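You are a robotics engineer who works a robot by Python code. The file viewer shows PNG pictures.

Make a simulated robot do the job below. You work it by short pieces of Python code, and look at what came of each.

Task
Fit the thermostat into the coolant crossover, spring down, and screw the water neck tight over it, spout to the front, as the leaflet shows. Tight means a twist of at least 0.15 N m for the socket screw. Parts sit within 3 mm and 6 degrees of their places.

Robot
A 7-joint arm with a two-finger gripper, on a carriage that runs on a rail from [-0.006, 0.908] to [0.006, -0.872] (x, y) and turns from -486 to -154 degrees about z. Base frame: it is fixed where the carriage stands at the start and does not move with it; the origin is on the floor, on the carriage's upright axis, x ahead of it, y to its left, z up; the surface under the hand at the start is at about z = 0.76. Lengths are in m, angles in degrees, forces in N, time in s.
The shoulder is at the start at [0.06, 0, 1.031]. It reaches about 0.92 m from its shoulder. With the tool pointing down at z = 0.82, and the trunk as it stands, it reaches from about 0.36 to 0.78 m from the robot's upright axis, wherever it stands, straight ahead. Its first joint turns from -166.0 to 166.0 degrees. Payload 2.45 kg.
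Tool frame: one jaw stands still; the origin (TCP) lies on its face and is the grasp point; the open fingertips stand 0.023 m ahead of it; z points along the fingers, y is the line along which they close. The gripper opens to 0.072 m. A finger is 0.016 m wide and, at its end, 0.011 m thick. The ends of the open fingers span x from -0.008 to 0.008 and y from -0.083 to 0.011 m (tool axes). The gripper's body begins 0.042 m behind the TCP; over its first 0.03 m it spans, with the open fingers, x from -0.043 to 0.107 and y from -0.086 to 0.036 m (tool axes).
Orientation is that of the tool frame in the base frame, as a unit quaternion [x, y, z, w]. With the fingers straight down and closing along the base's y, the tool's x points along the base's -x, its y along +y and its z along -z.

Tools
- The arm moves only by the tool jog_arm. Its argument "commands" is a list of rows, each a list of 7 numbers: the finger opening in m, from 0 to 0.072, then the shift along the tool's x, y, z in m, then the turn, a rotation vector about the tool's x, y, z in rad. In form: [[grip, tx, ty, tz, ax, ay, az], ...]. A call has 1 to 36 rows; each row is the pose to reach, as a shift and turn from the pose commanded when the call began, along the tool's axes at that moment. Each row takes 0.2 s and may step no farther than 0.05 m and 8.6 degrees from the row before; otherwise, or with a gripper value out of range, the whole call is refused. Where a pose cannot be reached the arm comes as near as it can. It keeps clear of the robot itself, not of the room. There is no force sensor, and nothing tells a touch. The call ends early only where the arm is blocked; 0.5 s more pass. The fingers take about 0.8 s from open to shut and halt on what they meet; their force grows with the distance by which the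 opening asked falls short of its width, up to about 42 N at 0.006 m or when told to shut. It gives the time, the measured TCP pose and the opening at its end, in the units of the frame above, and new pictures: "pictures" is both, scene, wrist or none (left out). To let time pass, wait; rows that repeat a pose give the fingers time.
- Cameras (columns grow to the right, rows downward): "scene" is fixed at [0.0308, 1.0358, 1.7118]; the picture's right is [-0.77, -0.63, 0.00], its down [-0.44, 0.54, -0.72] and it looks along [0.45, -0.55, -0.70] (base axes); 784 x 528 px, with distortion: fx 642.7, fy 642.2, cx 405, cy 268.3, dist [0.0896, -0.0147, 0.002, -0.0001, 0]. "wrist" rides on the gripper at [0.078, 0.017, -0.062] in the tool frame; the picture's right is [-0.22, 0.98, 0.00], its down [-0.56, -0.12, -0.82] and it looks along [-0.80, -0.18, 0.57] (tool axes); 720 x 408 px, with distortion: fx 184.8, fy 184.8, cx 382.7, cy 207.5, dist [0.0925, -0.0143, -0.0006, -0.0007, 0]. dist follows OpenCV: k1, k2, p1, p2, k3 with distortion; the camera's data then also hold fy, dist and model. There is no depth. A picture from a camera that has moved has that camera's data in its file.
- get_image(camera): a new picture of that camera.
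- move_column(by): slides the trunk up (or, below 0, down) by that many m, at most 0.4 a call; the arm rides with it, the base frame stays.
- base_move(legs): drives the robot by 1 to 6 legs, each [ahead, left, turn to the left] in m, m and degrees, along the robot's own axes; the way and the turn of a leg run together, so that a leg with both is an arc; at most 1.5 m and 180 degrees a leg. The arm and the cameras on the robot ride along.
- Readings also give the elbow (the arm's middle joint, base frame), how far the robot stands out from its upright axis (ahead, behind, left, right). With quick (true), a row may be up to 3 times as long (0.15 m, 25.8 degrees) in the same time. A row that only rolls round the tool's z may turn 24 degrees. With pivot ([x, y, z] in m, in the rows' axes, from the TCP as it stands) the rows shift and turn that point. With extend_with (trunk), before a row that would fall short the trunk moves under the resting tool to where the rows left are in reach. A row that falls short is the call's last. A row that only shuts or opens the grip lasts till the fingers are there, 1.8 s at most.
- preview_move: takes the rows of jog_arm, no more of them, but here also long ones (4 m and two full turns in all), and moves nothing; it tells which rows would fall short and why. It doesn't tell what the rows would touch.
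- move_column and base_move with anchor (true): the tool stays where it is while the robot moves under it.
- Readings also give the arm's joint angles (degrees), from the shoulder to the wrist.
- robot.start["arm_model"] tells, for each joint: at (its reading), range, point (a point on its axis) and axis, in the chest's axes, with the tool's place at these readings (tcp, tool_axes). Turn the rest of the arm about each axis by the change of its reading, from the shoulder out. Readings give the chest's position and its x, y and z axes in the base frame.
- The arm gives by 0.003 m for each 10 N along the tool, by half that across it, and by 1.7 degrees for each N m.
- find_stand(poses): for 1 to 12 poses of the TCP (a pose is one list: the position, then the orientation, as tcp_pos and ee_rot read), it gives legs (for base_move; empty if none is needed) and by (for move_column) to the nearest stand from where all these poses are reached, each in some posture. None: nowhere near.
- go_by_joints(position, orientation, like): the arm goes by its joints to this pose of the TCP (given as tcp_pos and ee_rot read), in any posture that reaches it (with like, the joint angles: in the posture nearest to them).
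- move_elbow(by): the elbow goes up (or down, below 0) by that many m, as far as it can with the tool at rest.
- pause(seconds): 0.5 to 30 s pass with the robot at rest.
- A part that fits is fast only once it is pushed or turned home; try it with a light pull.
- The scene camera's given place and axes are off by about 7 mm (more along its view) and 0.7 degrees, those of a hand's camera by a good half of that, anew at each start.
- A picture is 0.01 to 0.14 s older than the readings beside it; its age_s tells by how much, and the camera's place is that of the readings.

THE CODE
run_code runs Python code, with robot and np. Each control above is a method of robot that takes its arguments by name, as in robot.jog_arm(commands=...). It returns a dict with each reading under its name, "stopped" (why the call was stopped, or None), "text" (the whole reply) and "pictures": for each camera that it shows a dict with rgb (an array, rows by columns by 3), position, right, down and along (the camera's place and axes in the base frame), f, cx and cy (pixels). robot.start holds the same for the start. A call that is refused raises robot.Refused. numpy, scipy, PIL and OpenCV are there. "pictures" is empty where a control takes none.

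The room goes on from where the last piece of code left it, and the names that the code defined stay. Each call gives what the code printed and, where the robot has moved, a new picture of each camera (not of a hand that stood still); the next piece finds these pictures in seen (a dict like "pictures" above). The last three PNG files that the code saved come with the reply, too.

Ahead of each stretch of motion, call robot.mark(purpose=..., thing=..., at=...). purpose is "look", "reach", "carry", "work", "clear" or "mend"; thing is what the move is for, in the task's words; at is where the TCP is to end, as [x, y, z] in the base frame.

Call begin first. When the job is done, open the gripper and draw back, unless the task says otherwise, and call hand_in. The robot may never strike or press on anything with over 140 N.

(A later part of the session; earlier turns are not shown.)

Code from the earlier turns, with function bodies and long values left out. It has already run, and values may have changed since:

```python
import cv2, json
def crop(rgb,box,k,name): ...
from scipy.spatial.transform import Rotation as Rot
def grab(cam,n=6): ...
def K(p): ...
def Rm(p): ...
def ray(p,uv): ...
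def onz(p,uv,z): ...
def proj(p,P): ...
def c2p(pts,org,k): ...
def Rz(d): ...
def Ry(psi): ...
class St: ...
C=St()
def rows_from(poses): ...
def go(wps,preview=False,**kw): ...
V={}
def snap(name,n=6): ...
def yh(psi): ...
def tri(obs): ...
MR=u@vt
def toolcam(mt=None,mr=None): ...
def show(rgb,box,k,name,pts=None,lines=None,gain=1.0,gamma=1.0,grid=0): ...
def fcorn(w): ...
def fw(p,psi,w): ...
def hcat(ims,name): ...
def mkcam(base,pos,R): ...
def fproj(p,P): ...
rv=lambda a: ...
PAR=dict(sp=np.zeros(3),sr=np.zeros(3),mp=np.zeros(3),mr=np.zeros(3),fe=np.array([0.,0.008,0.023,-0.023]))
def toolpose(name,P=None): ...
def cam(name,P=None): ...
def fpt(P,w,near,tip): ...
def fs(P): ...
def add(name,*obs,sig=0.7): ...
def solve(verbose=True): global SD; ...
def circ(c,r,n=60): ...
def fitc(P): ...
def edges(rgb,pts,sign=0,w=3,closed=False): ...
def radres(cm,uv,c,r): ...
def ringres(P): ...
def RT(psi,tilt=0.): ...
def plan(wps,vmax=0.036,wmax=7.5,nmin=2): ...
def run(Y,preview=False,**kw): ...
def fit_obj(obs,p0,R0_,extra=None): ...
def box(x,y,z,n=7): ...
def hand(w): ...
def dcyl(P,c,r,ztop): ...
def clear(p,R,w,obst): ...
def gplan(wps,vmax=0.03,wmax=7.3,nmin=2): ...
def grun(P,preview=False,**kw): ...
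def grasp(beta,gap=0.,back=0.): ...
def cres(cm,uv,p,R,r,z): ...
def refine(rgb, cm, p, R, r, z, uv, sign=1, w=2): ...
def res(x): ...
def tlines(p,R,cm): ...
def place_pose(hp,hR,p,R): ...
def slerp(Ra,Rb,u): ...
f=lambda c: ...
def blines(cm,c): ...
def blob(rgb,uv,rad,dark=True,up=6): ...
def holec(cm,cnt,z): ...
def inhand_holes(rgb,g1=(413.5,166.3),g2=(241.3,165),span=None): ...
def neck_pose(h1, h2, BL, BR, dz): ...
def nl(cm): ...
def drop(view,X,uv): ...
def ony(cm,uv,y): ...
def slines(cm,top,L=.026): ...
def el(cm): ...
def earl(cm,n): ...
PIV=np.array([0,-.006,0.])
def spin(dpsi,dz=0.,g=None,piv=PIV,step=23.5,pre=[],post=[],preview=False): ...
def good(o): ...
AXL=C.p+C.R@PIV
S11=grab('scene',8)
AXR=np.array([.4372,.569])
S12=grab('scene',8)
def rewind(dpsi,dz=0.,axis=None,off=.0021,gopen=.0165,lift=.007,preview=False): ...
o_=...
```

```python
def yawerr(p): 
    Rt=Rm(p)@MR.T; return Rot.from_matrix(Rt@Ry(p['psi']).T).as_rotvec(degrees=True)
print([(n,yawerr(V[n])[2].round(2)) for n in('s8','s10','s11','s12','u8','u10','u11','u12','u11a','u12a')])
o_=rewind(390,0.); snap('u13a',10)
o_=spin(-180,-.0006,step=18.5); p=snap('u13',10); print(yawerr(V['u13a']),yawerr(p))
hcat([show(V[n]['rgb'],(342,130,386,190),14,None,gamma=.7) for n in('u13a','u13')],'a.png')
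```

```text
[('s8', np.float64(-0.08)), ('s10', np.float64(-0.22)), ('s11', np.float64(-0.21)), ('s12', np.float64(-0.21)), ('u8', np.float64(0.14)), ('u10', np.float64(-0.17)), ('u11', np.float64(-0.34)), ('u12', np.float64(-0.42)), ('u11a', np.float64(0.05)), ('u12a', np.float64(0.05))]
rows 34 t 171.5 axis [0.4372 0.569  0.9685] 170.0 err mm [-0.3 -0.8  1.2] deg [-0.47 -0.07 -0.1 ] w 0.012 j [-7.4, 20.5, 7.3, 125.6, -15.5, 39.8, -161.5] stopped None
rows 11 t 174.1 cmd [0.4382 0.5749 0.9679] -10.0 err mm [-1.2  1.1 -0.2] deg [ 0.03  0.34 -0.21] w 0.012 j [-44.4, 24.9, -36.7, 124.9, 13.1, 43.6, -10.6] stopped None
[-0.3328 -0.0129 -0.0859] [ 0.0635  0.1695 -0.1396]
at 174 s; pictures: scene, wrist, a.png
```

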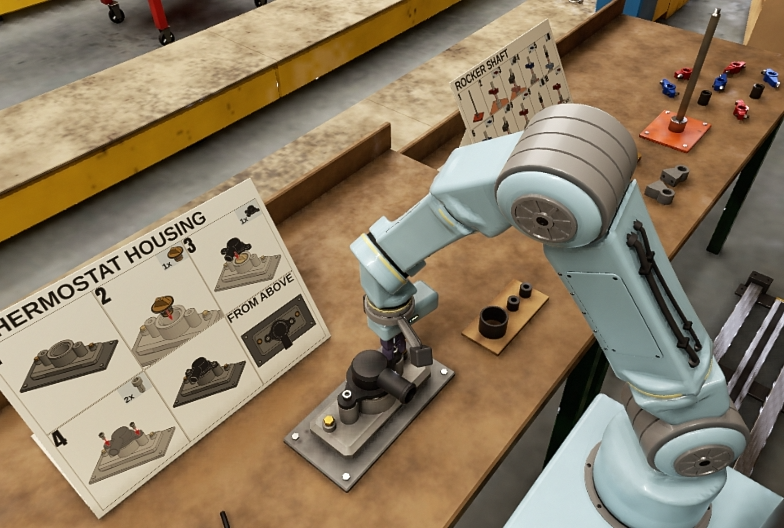

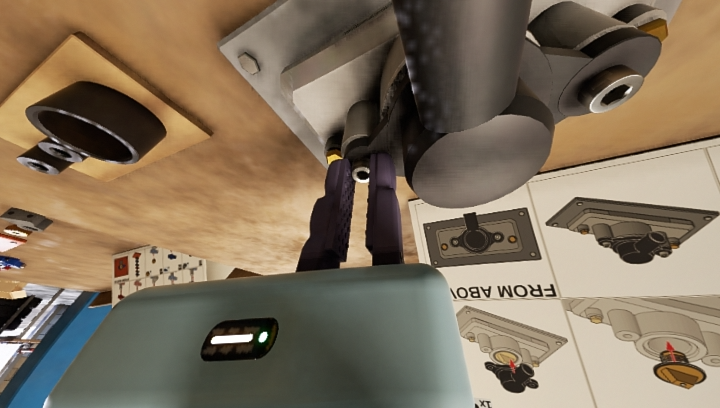

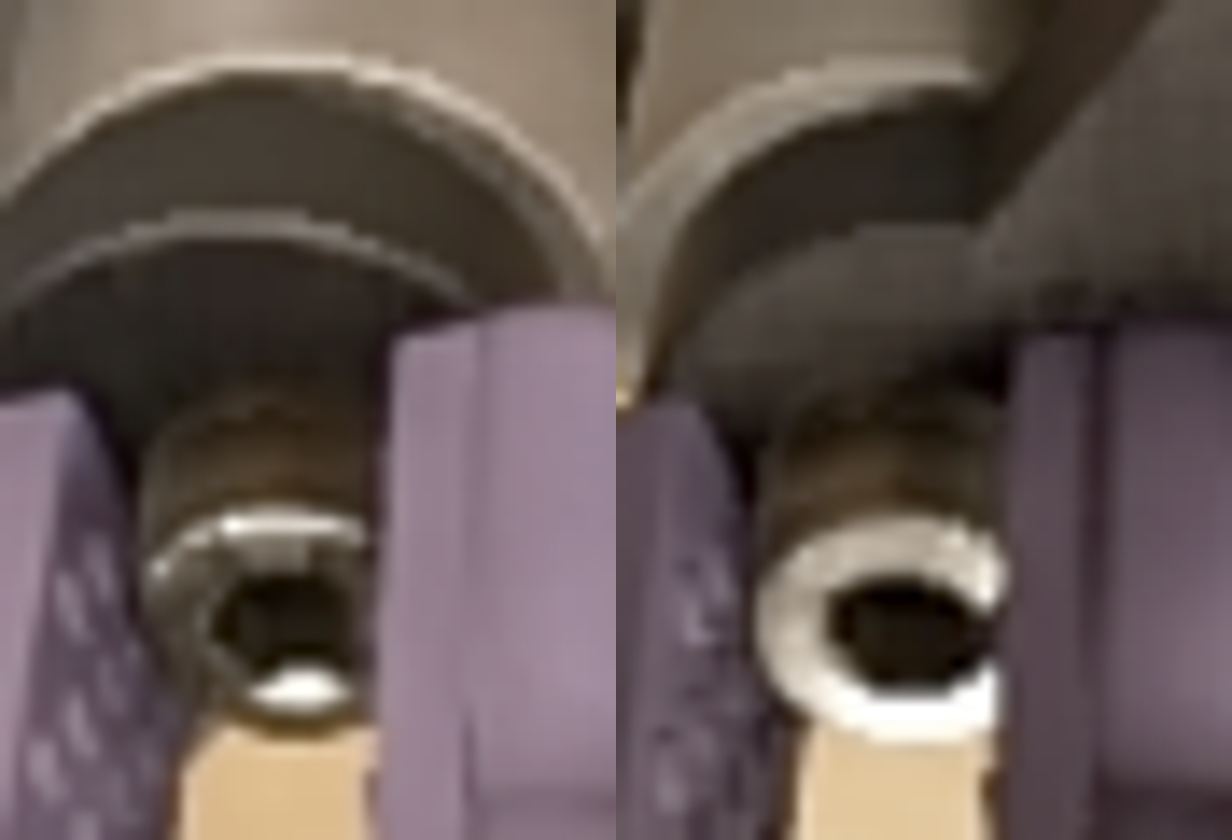

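```python
show(V['u13']['rgb'],(540,10,690,130),8,'b.png',gamma=.6)
o_=spin(-100,-.0003,step=18.5); p=snap('u14',10); print(yawerr(p))
hcat([show(V[n]['rgb'],(342,130,386,190),14,None,gamma=.7) for n in('u13','u14')],'a.png')
```

```text
rows 7 t 175.9 cmd [0.4428 0.5669 0.9676] -110.0 err mm [-1.4  0.5 -0.3] deg [-0.01  0.41  0.3 ] w 0.012 j [-62.2, 38.0, -65.9, 124.3, 32.0, 58.0, 60.7] stopped None
[-0.031   0.455   0.4209]
at 176 s; pictures: scene, wrist, b.png, a.png
```

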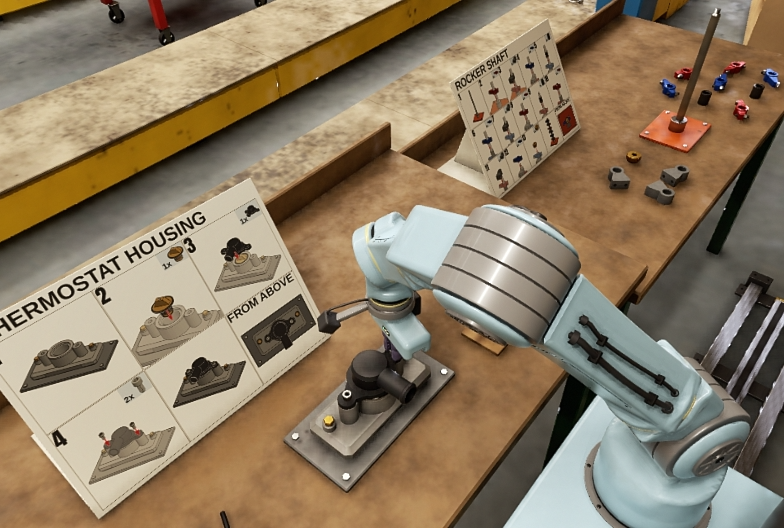

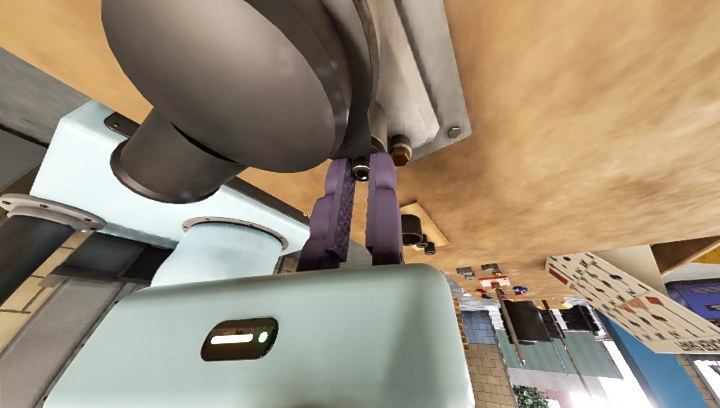

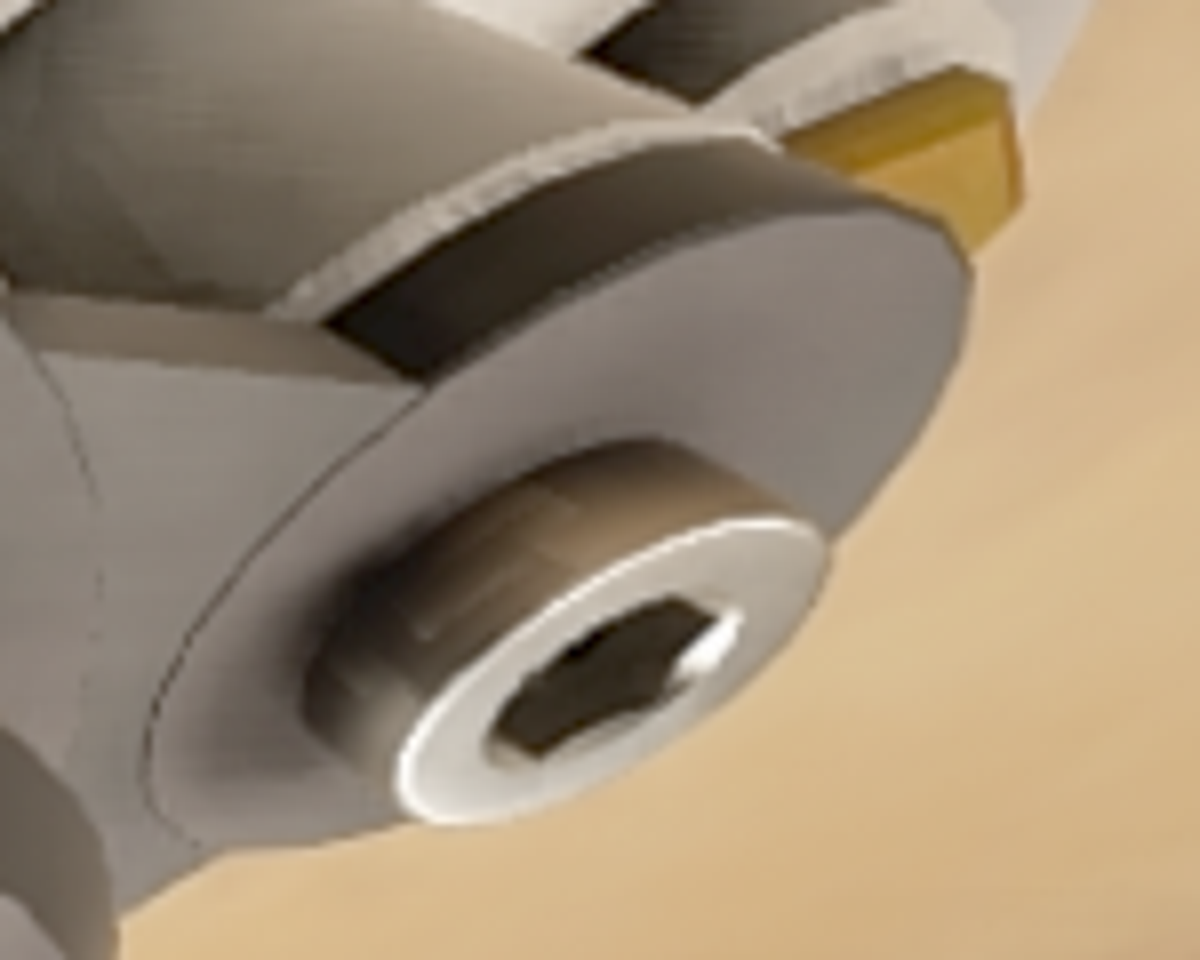

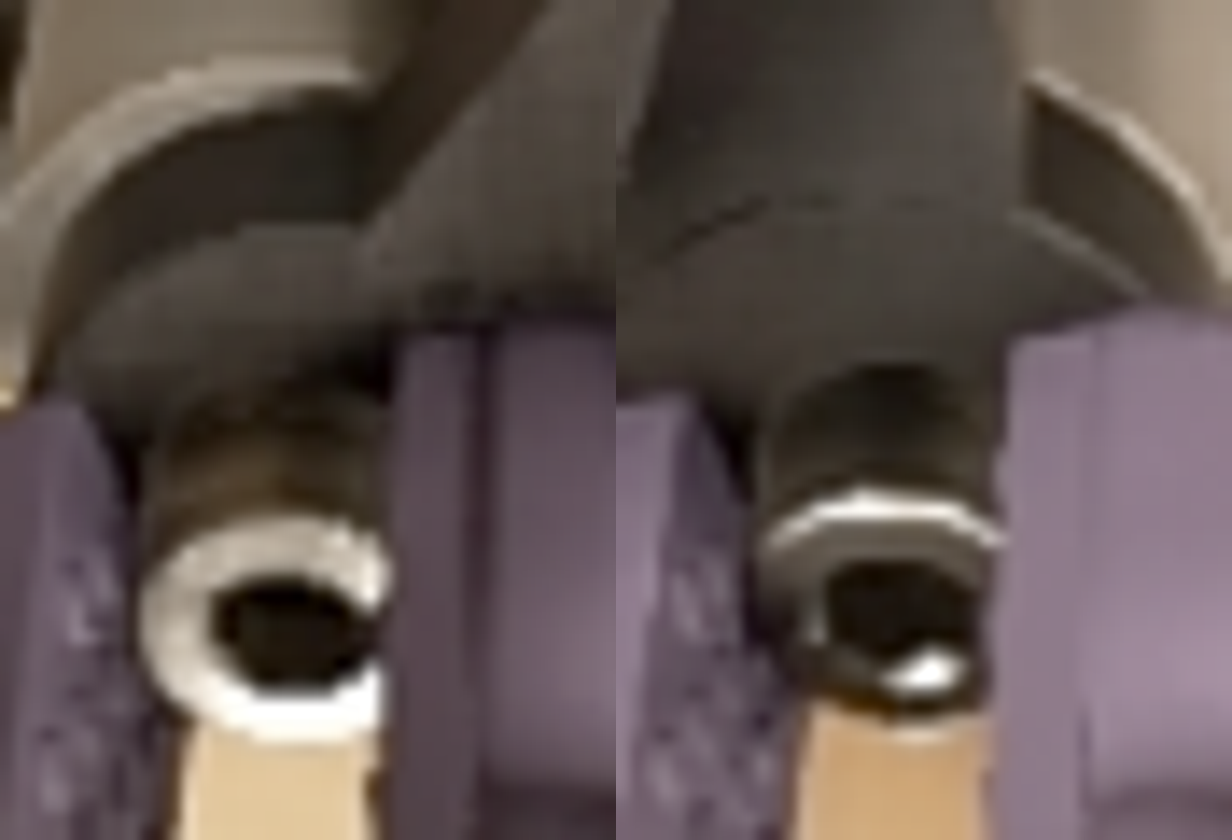

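```python
o_=spin(-35,0.,step=12); p=snap('u15',10); print(yawerr(p))
hcat([show(V[n]['rgb'],(342,130,386,190),14,None,gamma=.7) for n in('u14','u15')],'a.png')
```

```text
rows 4 t 177.0 cmd [0.4406 0.5641 0.9676] -145.0 err mm [0.3 1.1 0.9] deg [ 0.14 -0.07  0.28] w 0.0117 j [-66.3, 45.4, -75.4, 124.9, 37.3, 66.5, 84.8] stopped None
[-0.1109  0.0734  0.2855]
at 177 s; pictures: scene, wrist, a.png
```

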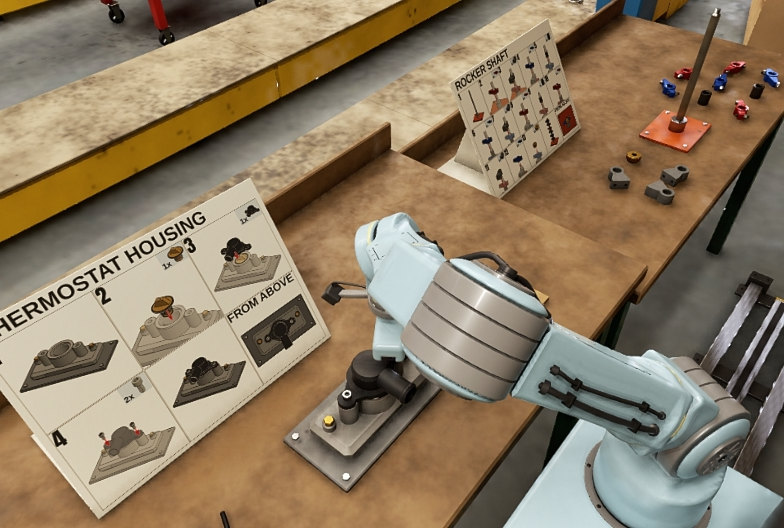

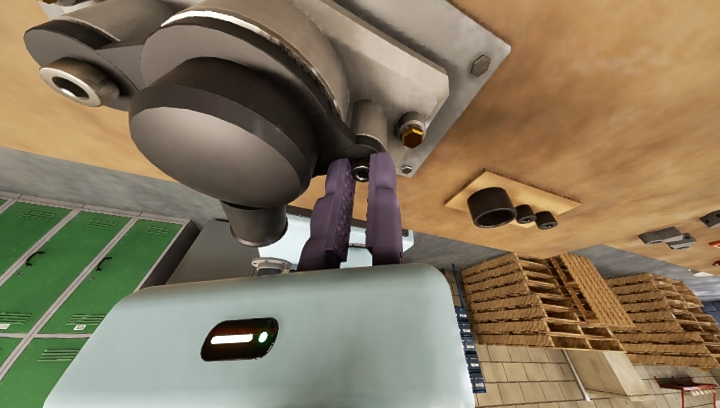

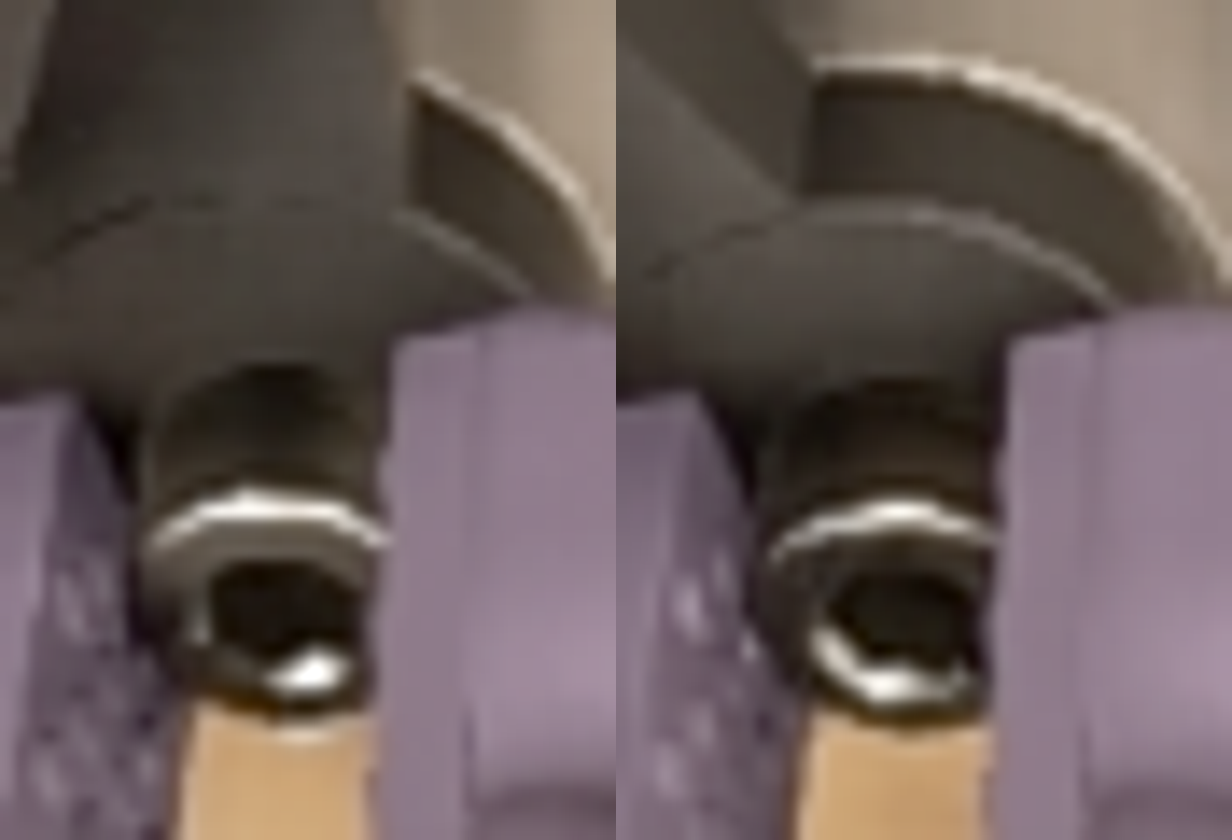

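```python
robot.mark(purpose='clear',thing='second socket screw',at=list(C.p+[0,0,.04]))
out=run([[*C.p,C.psi,.017]]); p=snap('u16',10); print(yawerr(p))
def relrot(a,b):
    ga,gb=[cv2.cvtColor(V[n]['rgb'],cv2.COLOR_RGB2GRAY) for n in(a,b)]
    m=np.zeros_like(ga); m[200:400,500:715]=255; m[205:330,5:60]=255; m[215:280,5:190]=255
    P=cv2.goodFeaturesToTrack(ga,300,.02,5,mask=m); Q,st,_=cv2.calcOpticalFlowPyrLK(ga,gb,P,None,winSize=(15,15),maxLevel=2)
    ok=st[:,0]==1; tcm=cam('T'); A=ray(tcm,P[ok,0]); B=ray(tcm,Q[ok,0]); w=np.ones(len(A))
    for i in range(5):
        r,_=Rot.align_vectors(A,B,w); e=np.linalg.norm(A-r.apply(B),axis=1); w=1/(1+(e/np.median(e))**2)
    return r.as_rotvec(degrees=True),len(A),np.degrees(np.median(e))
print(relrot('u15','u16'))
```

```text
rows 1 t 177.7 cmd [0.4406 0.5641 0.9676] -145.0 0.0 err mm [0.3 0.2 0.1] deg [0.   0.   0.28] w 0.0168 j [-66.3, 45.5, -75.3, 125.0, 37.5, 66.4, 84.8] stopped None
[-0.0921 -0.0531  0.1548]
(array([-0.0703,  0.0271,  0.1651]), 300, np.float64(0.018597514590485514))
at 178 s; pictures: scene, wrist
```

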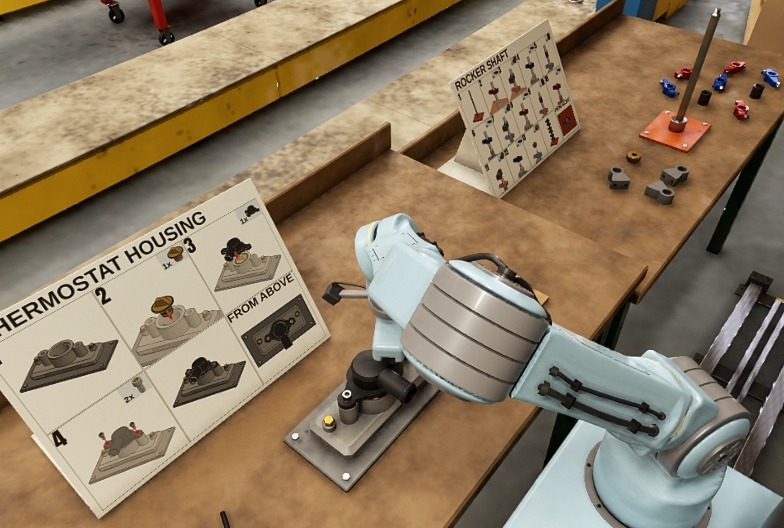

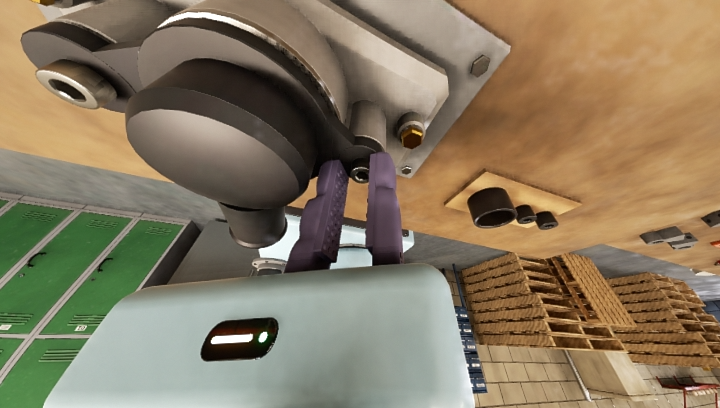

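```python
def flow(a,b,pts,win=15):
    ga,gb=[cv2.cvtColor(V[n]['rgb'],cv2.COLOR_RGB2GRAY) for n in(a,b)]
    P=np.array(pts,np.float32).reshape(-1,1,2); Q,st,_=cv2.calcOpticalFlowPyrLK(ga,gb,P,None,winSize=(win,win),maxLevel=2); return (Q-P)[:,0]
pts=dict(headL=(70,86),earLedge=(28,40),dome=(135,100),spout=(240,242),bore=(200,16),brassR=(411,137),bolt=(481,64),bolt2=(407,170),cup=(475,218),headR=(361,173),earR=(372,140),far=(650,238))
for (n,q),f in zip(pts.items(),flow('u15','u16',list(pts.values()))): print(n,f.round(2))
hcat([show(V[n]['rgb'],(10,0,210,150),4,None,gamma=.7) for n in('u15','u16')],'a.png')
hcat([show(V[n]['rgb'],(290,110,400,220),7,None,gamma=.6) for n in('u15','u16')],'b.png')
```

```text
headL [-2.63  2.63]
earLedge [-2.9   2.52]
dome [-2.92  2.03]
spout [-0.66  1.57]
bore [-6.6   1.41]
brassR [-0.36  0.79]
bolt [-0.21 -0.1 ]
bolt2 [-0.24  0.5 ]
cup [0.3  0.38]
headR [-0.95  1.12]
earR [-0.41  1.26]
far [ 1.18 -0.24]
at 178 s; pictures: a.png, b.png
```

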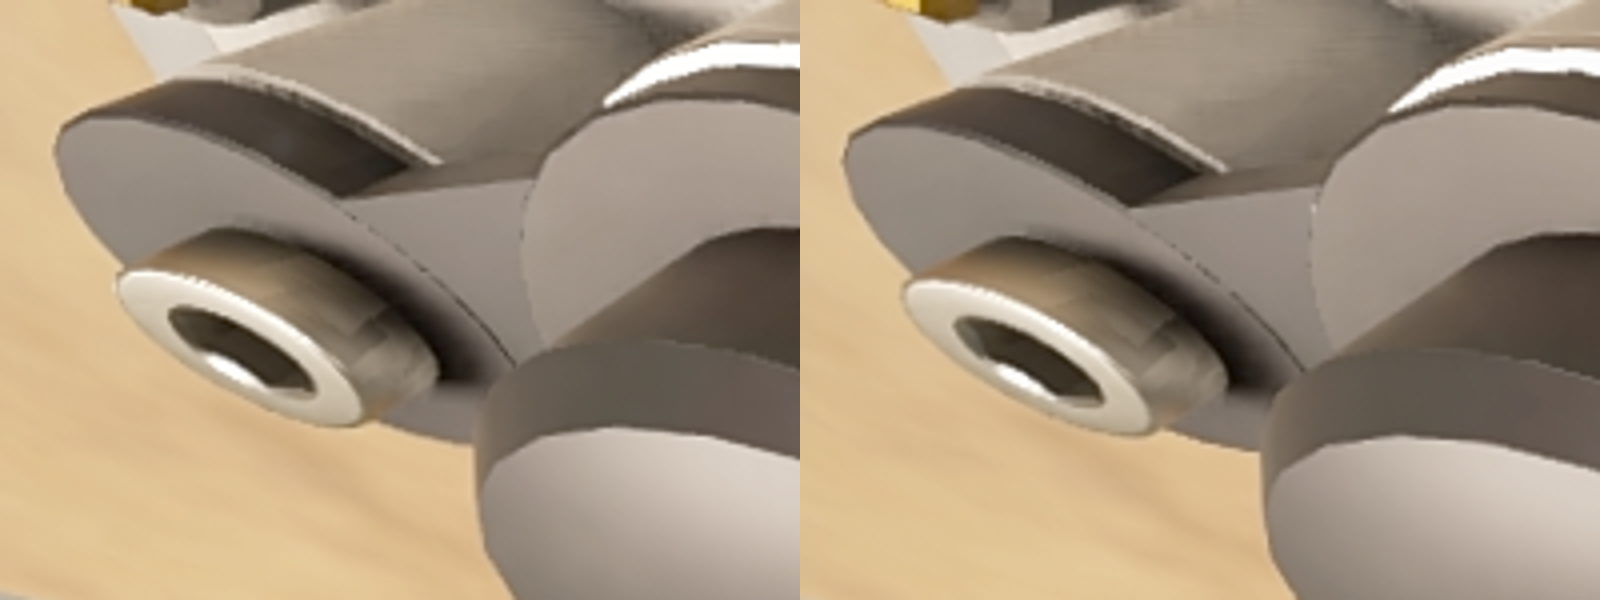

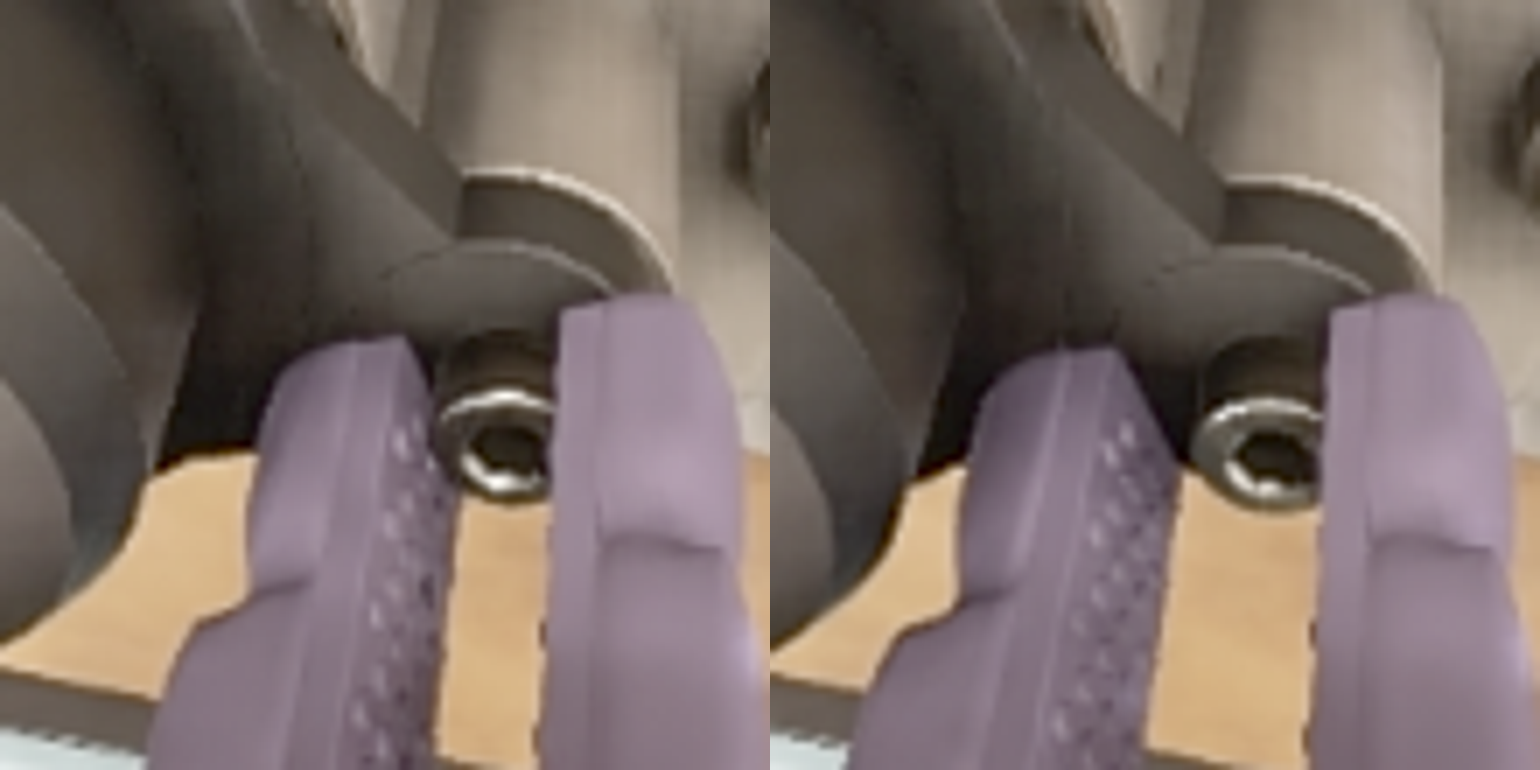

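```python
def rows_from(poses):
    rows=[]; prev=np.zeros(3)
    for g,p,R in poses:
        t=C.R.T@(np.array(p)-C.p); a=Rot.from_matrix(C.R.T@R).as_rotvec(); n=np.linalg.norm(a)
        if n>1e-9:
            alt=a-2*np.pi*a/n
            if np.linalg.norm(alt-prev)<np.linalg.norm(a-prev): a=alt
        prev=a; rows.append([float(np.clip(g,0,0.072)),*map(float,t),*map(float,a)])
    return rows
p_=C.p.copy();ps=C.psi;y_=yh(ps)
run([[*(p_+y_*.0022+[0,0,.002]),ps,.017],[*(p_+y_*.0024+[0,0,.014]),ps,.017],[*(p_+y_*.0024+[0,0,.036]),ps+4,.017]])
tgt=np.r_[AXL[:2],1.006]+yh(140)*.0085
wp=[([.44,.585,1.018],-80,.017),([.437,.645,1.018],70,.017),(tgt,140,.017)]
Y=plan(wp,wmax=7.6); print(len(Y)); run(Y,True)
robot.mark(purpose='reach',thing='socket screw',at=list(np.r_[AXL[:2],.969]+yh(185)*.006))
run(Y)
p=snap('l1'); cm=cam('l1'); HL=np.r_[PAR['x_bossL'][:2],.9436+.009]
show(p['rgb'],(300,70,440,200),9,'a.png',gamma=.6,lines=earl(cm,'L')+[fproj(cm,circ(HL,.006))])
```

```text
rows 3 t 178.8 cmd [0.442  0.5621 1.0036] -141.0 0.0 err mm [-0.6  0.2  0.3] deg [-0.04  0.11 -0.36] w 0.0168 j [-68.4, 41.5, -78.5, 122.7, 30.2, 69.2, 85.0] stopped None
37
every row is in reach
rows 36 t 186.4 cmd [0.4314 0.666  1.0064] 138.37 0.0 err mm [-1.2  1.1 -1.4] deg [-0.07  0.15  0.15] w 0.0168 j [-30.3, 19.9, -3.8, 117.3, -11.1, 50.0, -126.2] stopped None
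rows 1 t 186.9 cmd [0.4313 0.6665 1.006 ] 140.0 0.0 err mm [ 0.1  0.2 -2.9] deg [0.19 0.18 0.01] w 0.0168 j [-30.0, 20.0, -3.4, 117.4, -11.2, 49.8, -127.5] stopped None
at 187 s; pictures: scene, wrist, a.png
```

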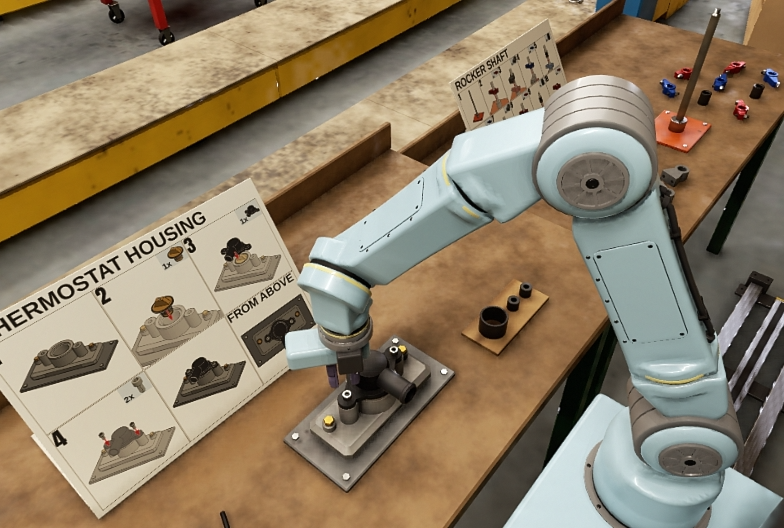

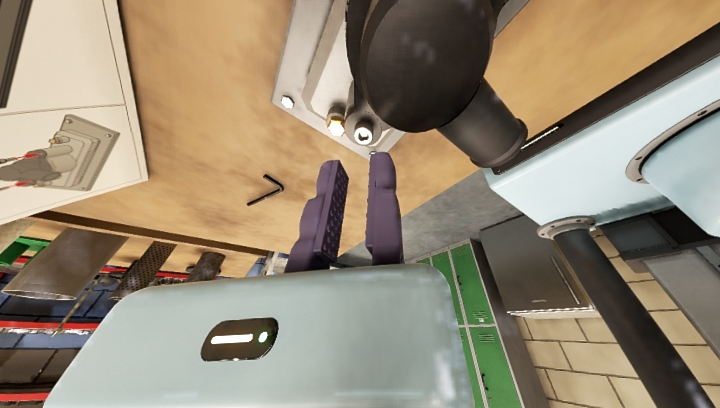

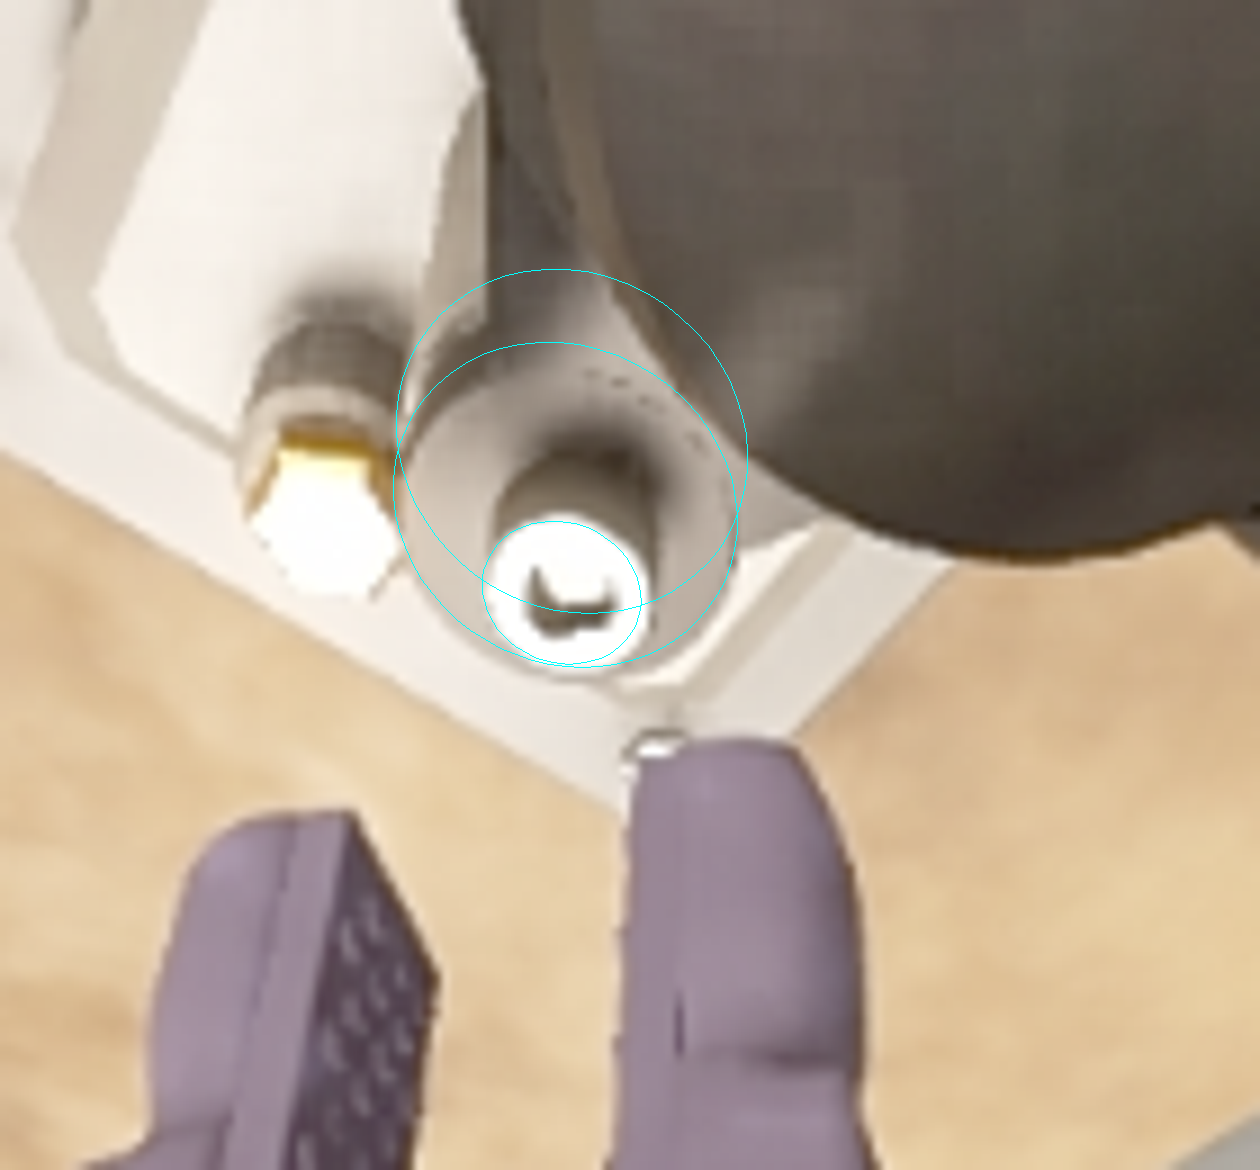

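```python
ax=np.r_[AXL[:2],0]
go([(ax+yh(170)*.008+[0,0,.985],170,.017),(ax+yh(183)*.0076+[0,0,.974],183,.017),(ax+yh(185)*.0072+[0,0,.9697],185,.017)],vmax=.01)
q=ax+yh(185)*.006+[0,0,.9697]
run([[*q,185,.017],[*q,185,0.]]); p=snap('l2',10)
robot.mark(purpose='work',thing='socket screw',at=list(q-[0,0,.001]))
o_=spin(-230,-.0008,step=18.5); p=snap('l3',10); print(yawerr(V['l2']),yawerr(p))
hcat([show(V[n]['rgb'],(342,130,386,190),14,None,gamma=.7) for n in('l2','l3')],'a.png')
```

```text
rows 9 t 189.1 cmd [0.4373 0.6658 0.9697] 185.0 0.0 err mm [-0.2 -0.9 -0.8] deg [-0.23  0.1   0.04] w 0.0168 j [-19.7, 24.3, 8.8, 118.7, -17.6, 43.7, -163.5] stopped None
rows 2 t 189.9 cmd [0.4372 0.667  0.9697] 185.0 0.0 err mm [ 0.7  0.4 -0.2] deg [-0.23 -0.01  0.04] w 0.0118 j [-17.8, 24.5, 11.6, 118.6, -19.6, 43.9, -161.4] stopped None
rows 14 t 193.2 cmd [0.441  0.6772 0.9689] -45.0 err mm [-1.   1.3  0.9] deg [-0.06  0.15 -0.03] w 0.0118 j [-65.7, 34.1, -50.5, 117.3, 22.7, 53.6, 24.0] stopped None
[-0.2984  0.0624 -0.0129] [-0.1892  0.1386 -0.0903]
at 193 s; pictures: scene, wrist, a.png
```

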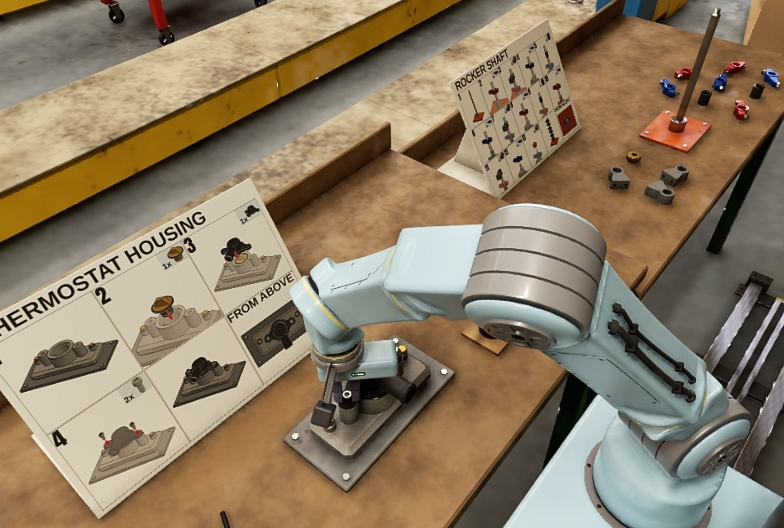

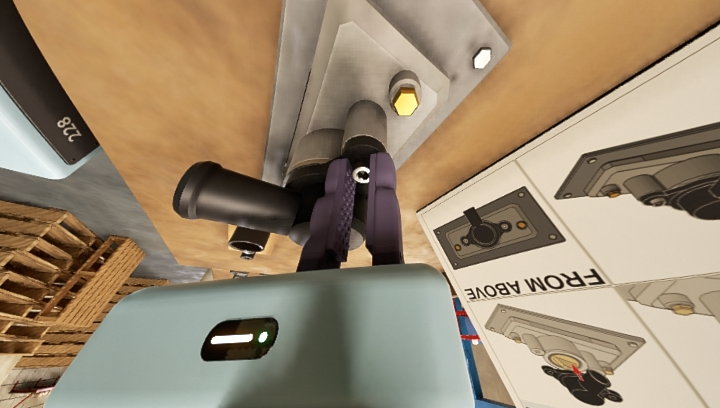

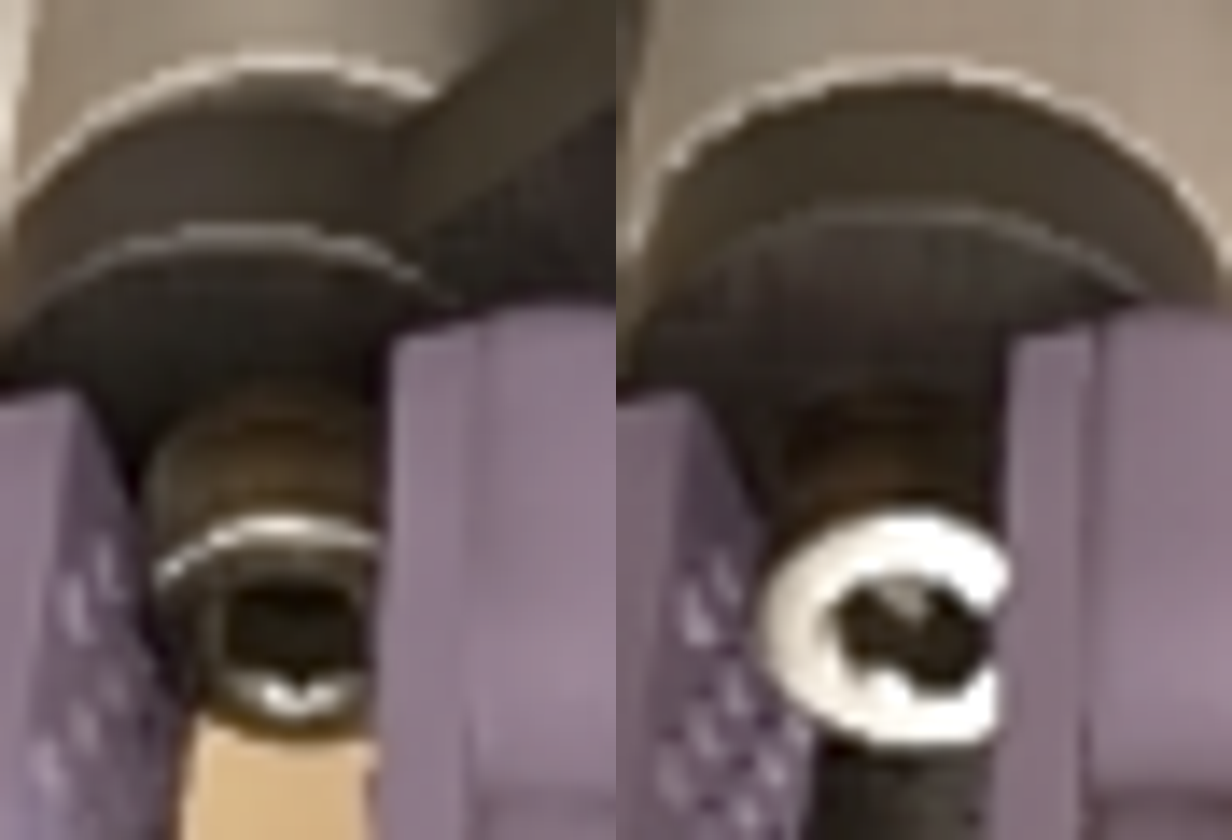

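```python
o_=spin(-80,-.0003,step=16); p=snap('l4',10); print(yawerr(p))
hcat([show(V[n]['rgb'],(342,130,386,190),14,None,gamma=.7) for n in('l3','l4')],'a.png')
```

```text
rows 6 t 194.8 cmd [0.4416 0.6696 0.9686] -125.0 err mm [-0.3 -0.1 -0.1] deg [ 0.15 -0.05  0.03] w 0.0118 j [-76.1, 47.1, -72.2, 117.8, 35.6, 69.3, 81.5] stopped None
[0.0967 0.0704 0.0008]
at 195 s; pictures: scene, wrist, a.png
```

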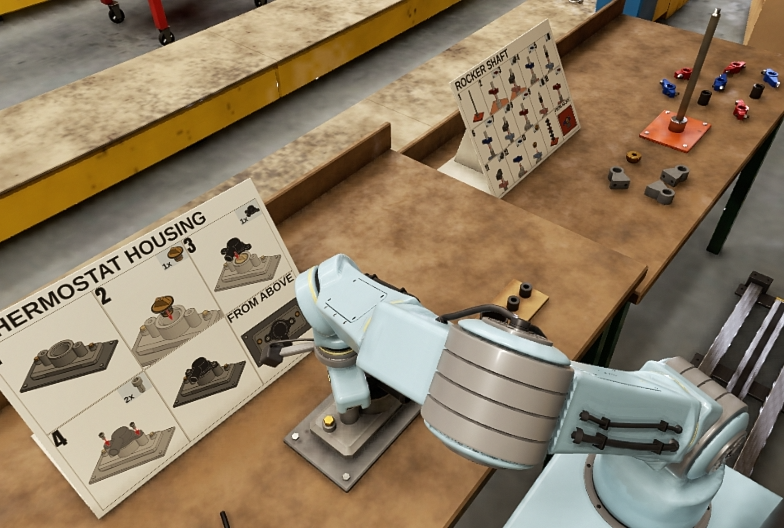

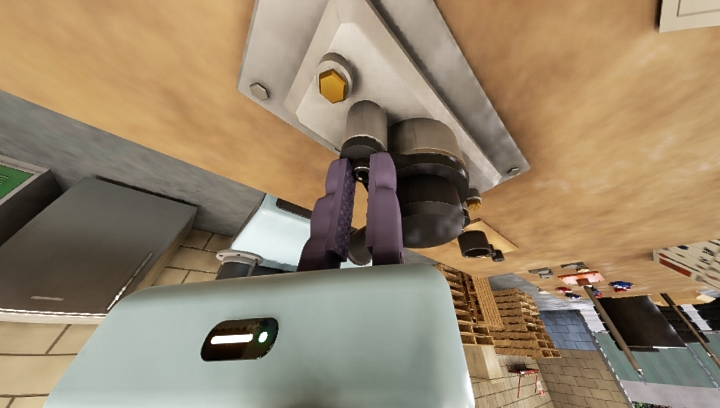

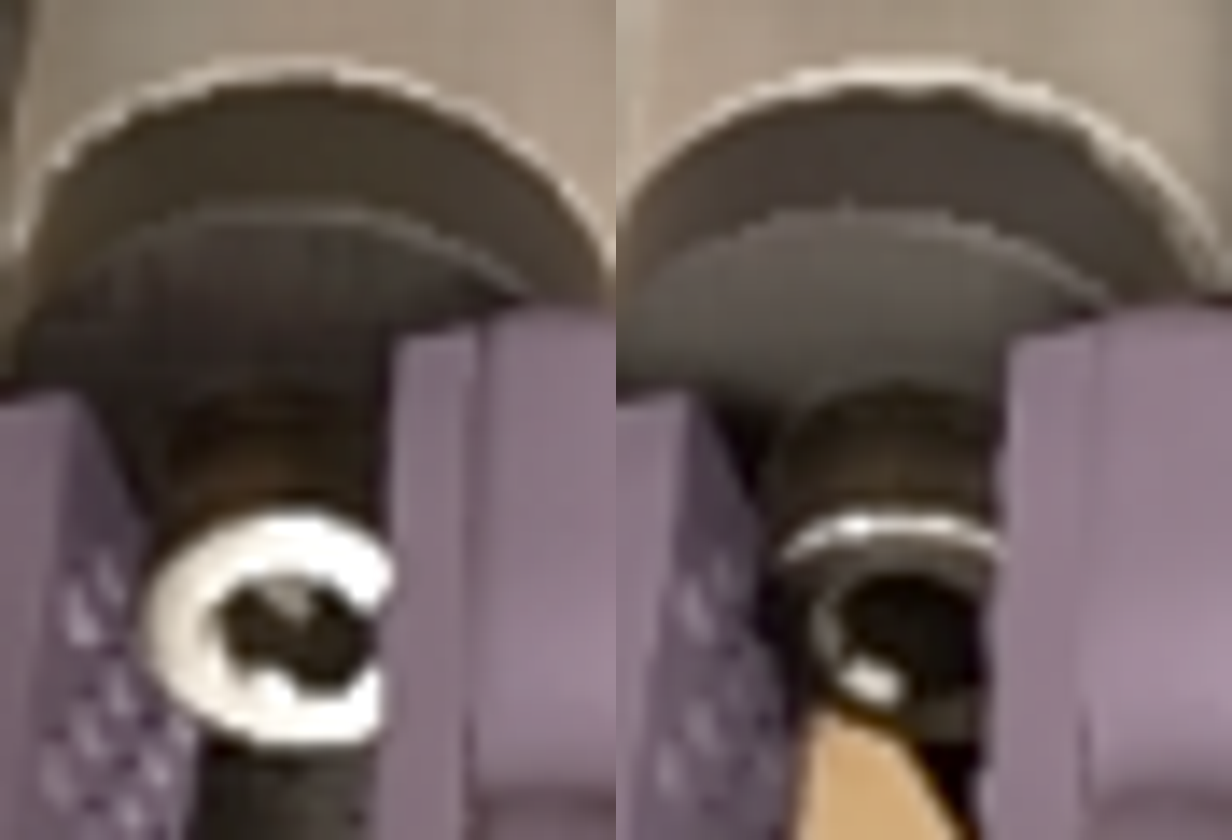

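```python
o_=spin(-55,-.0001,step=16); p=snap('l5',10); print(yawerr(p))
hcat([show(V[n]['rgb'],(342,130,386,190),14,None,gamma=.7) for n in('l4','l5')],'a.png')
```

```text
rows 5 t 196.2 cmd [0.4367 0.667  0.9685] -180.0 err mm [-0.1  0.9  0.2] deg [0.11 0.   0.34] w 0.0111 j [-79.6, 59.1, -84.9, 119.0, 39.9, 85.1, 121.3] stopped None
[ 0.2828 -0.0487  0.4066]
at 196 s; pictures: scene, wrist, a.png
```

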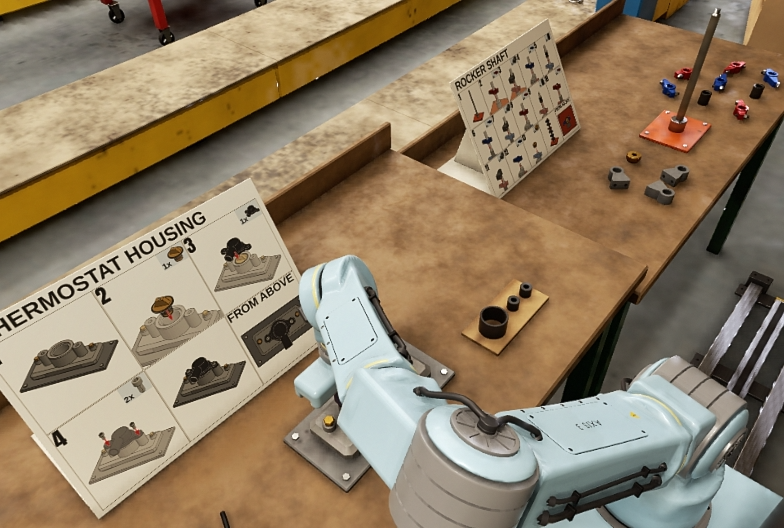

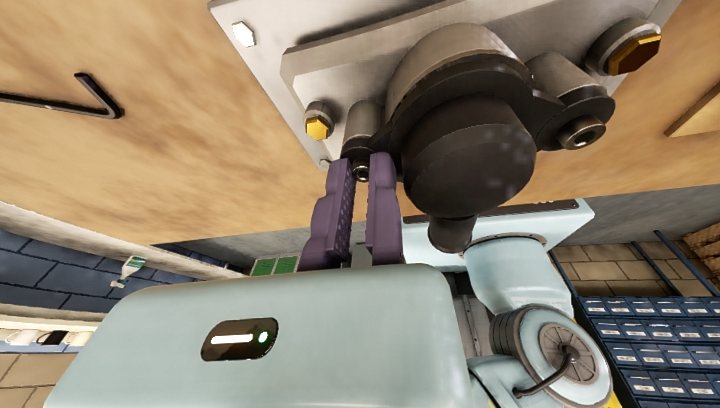

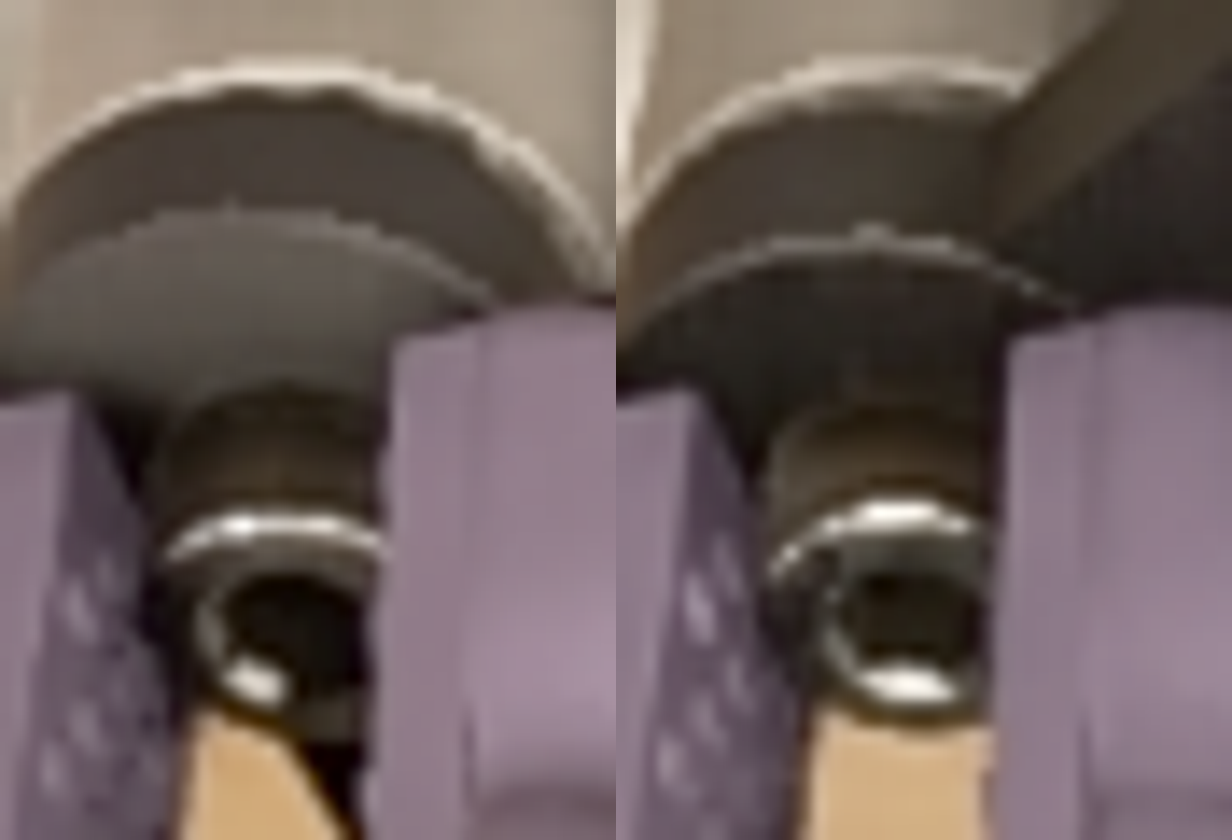

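```python
o_=spin(-22,0.,step=12); p=snap('l6',10); print(yawerr(p))
o_=run([[*(C.p+[0,0,.003]),C.psi,0],[*(C.p+[0,0,.006]),C.psi,0],[*(C.p+[0,0,.009]),C.psi,0]]); p=snap('l7',10); print(yawerr(p),p['position']-V['l6']['position'])
print(flow('l6','l7',[(361,173),(362,147),(362,134),(325,147),(262,98)],9))
hcat([show(V[n]['rgb'],(342,120,386,190),12,None,gamma=.7) for n in('l5','l6','l7')],'a.png')
```

```text
rows 3 t 197.2 cmd [0.4345 0.6674 0.9685] -202.0 err mm [-0.8 -0.1  0.9] deg [-0.11  0.02  0.1 ] w 0.0115 j [-80.4, 64.1, -89.2, 119.3, 39.9, 91.9, 138.6] stopped None
[-0.116   0.054   0.1496]
rows 3 t 198.2 cmd [0.4345 0.6674 0.9775] -202.0 0.0 err mm [-0.7 -0.1 -8.5] deg [-0.41  0.31  0.21] w 0.012 j [-80.4, 63.9, -89.3, 119.1, 39.3, 92.0, 138.7] stopped None
[-0.3321  0.3304  0.1454] [ 0.0013  0.0009 -0.0004]
[[-0.2477 -0.8901]
 [ 2.3646 -0.2456]
 [-0.0448 -0.8439]
 [-0.2856  0.0412]
 [-0.5545 -0.4316]]
at 198 s; pictures: scene, wrist, a.png
```

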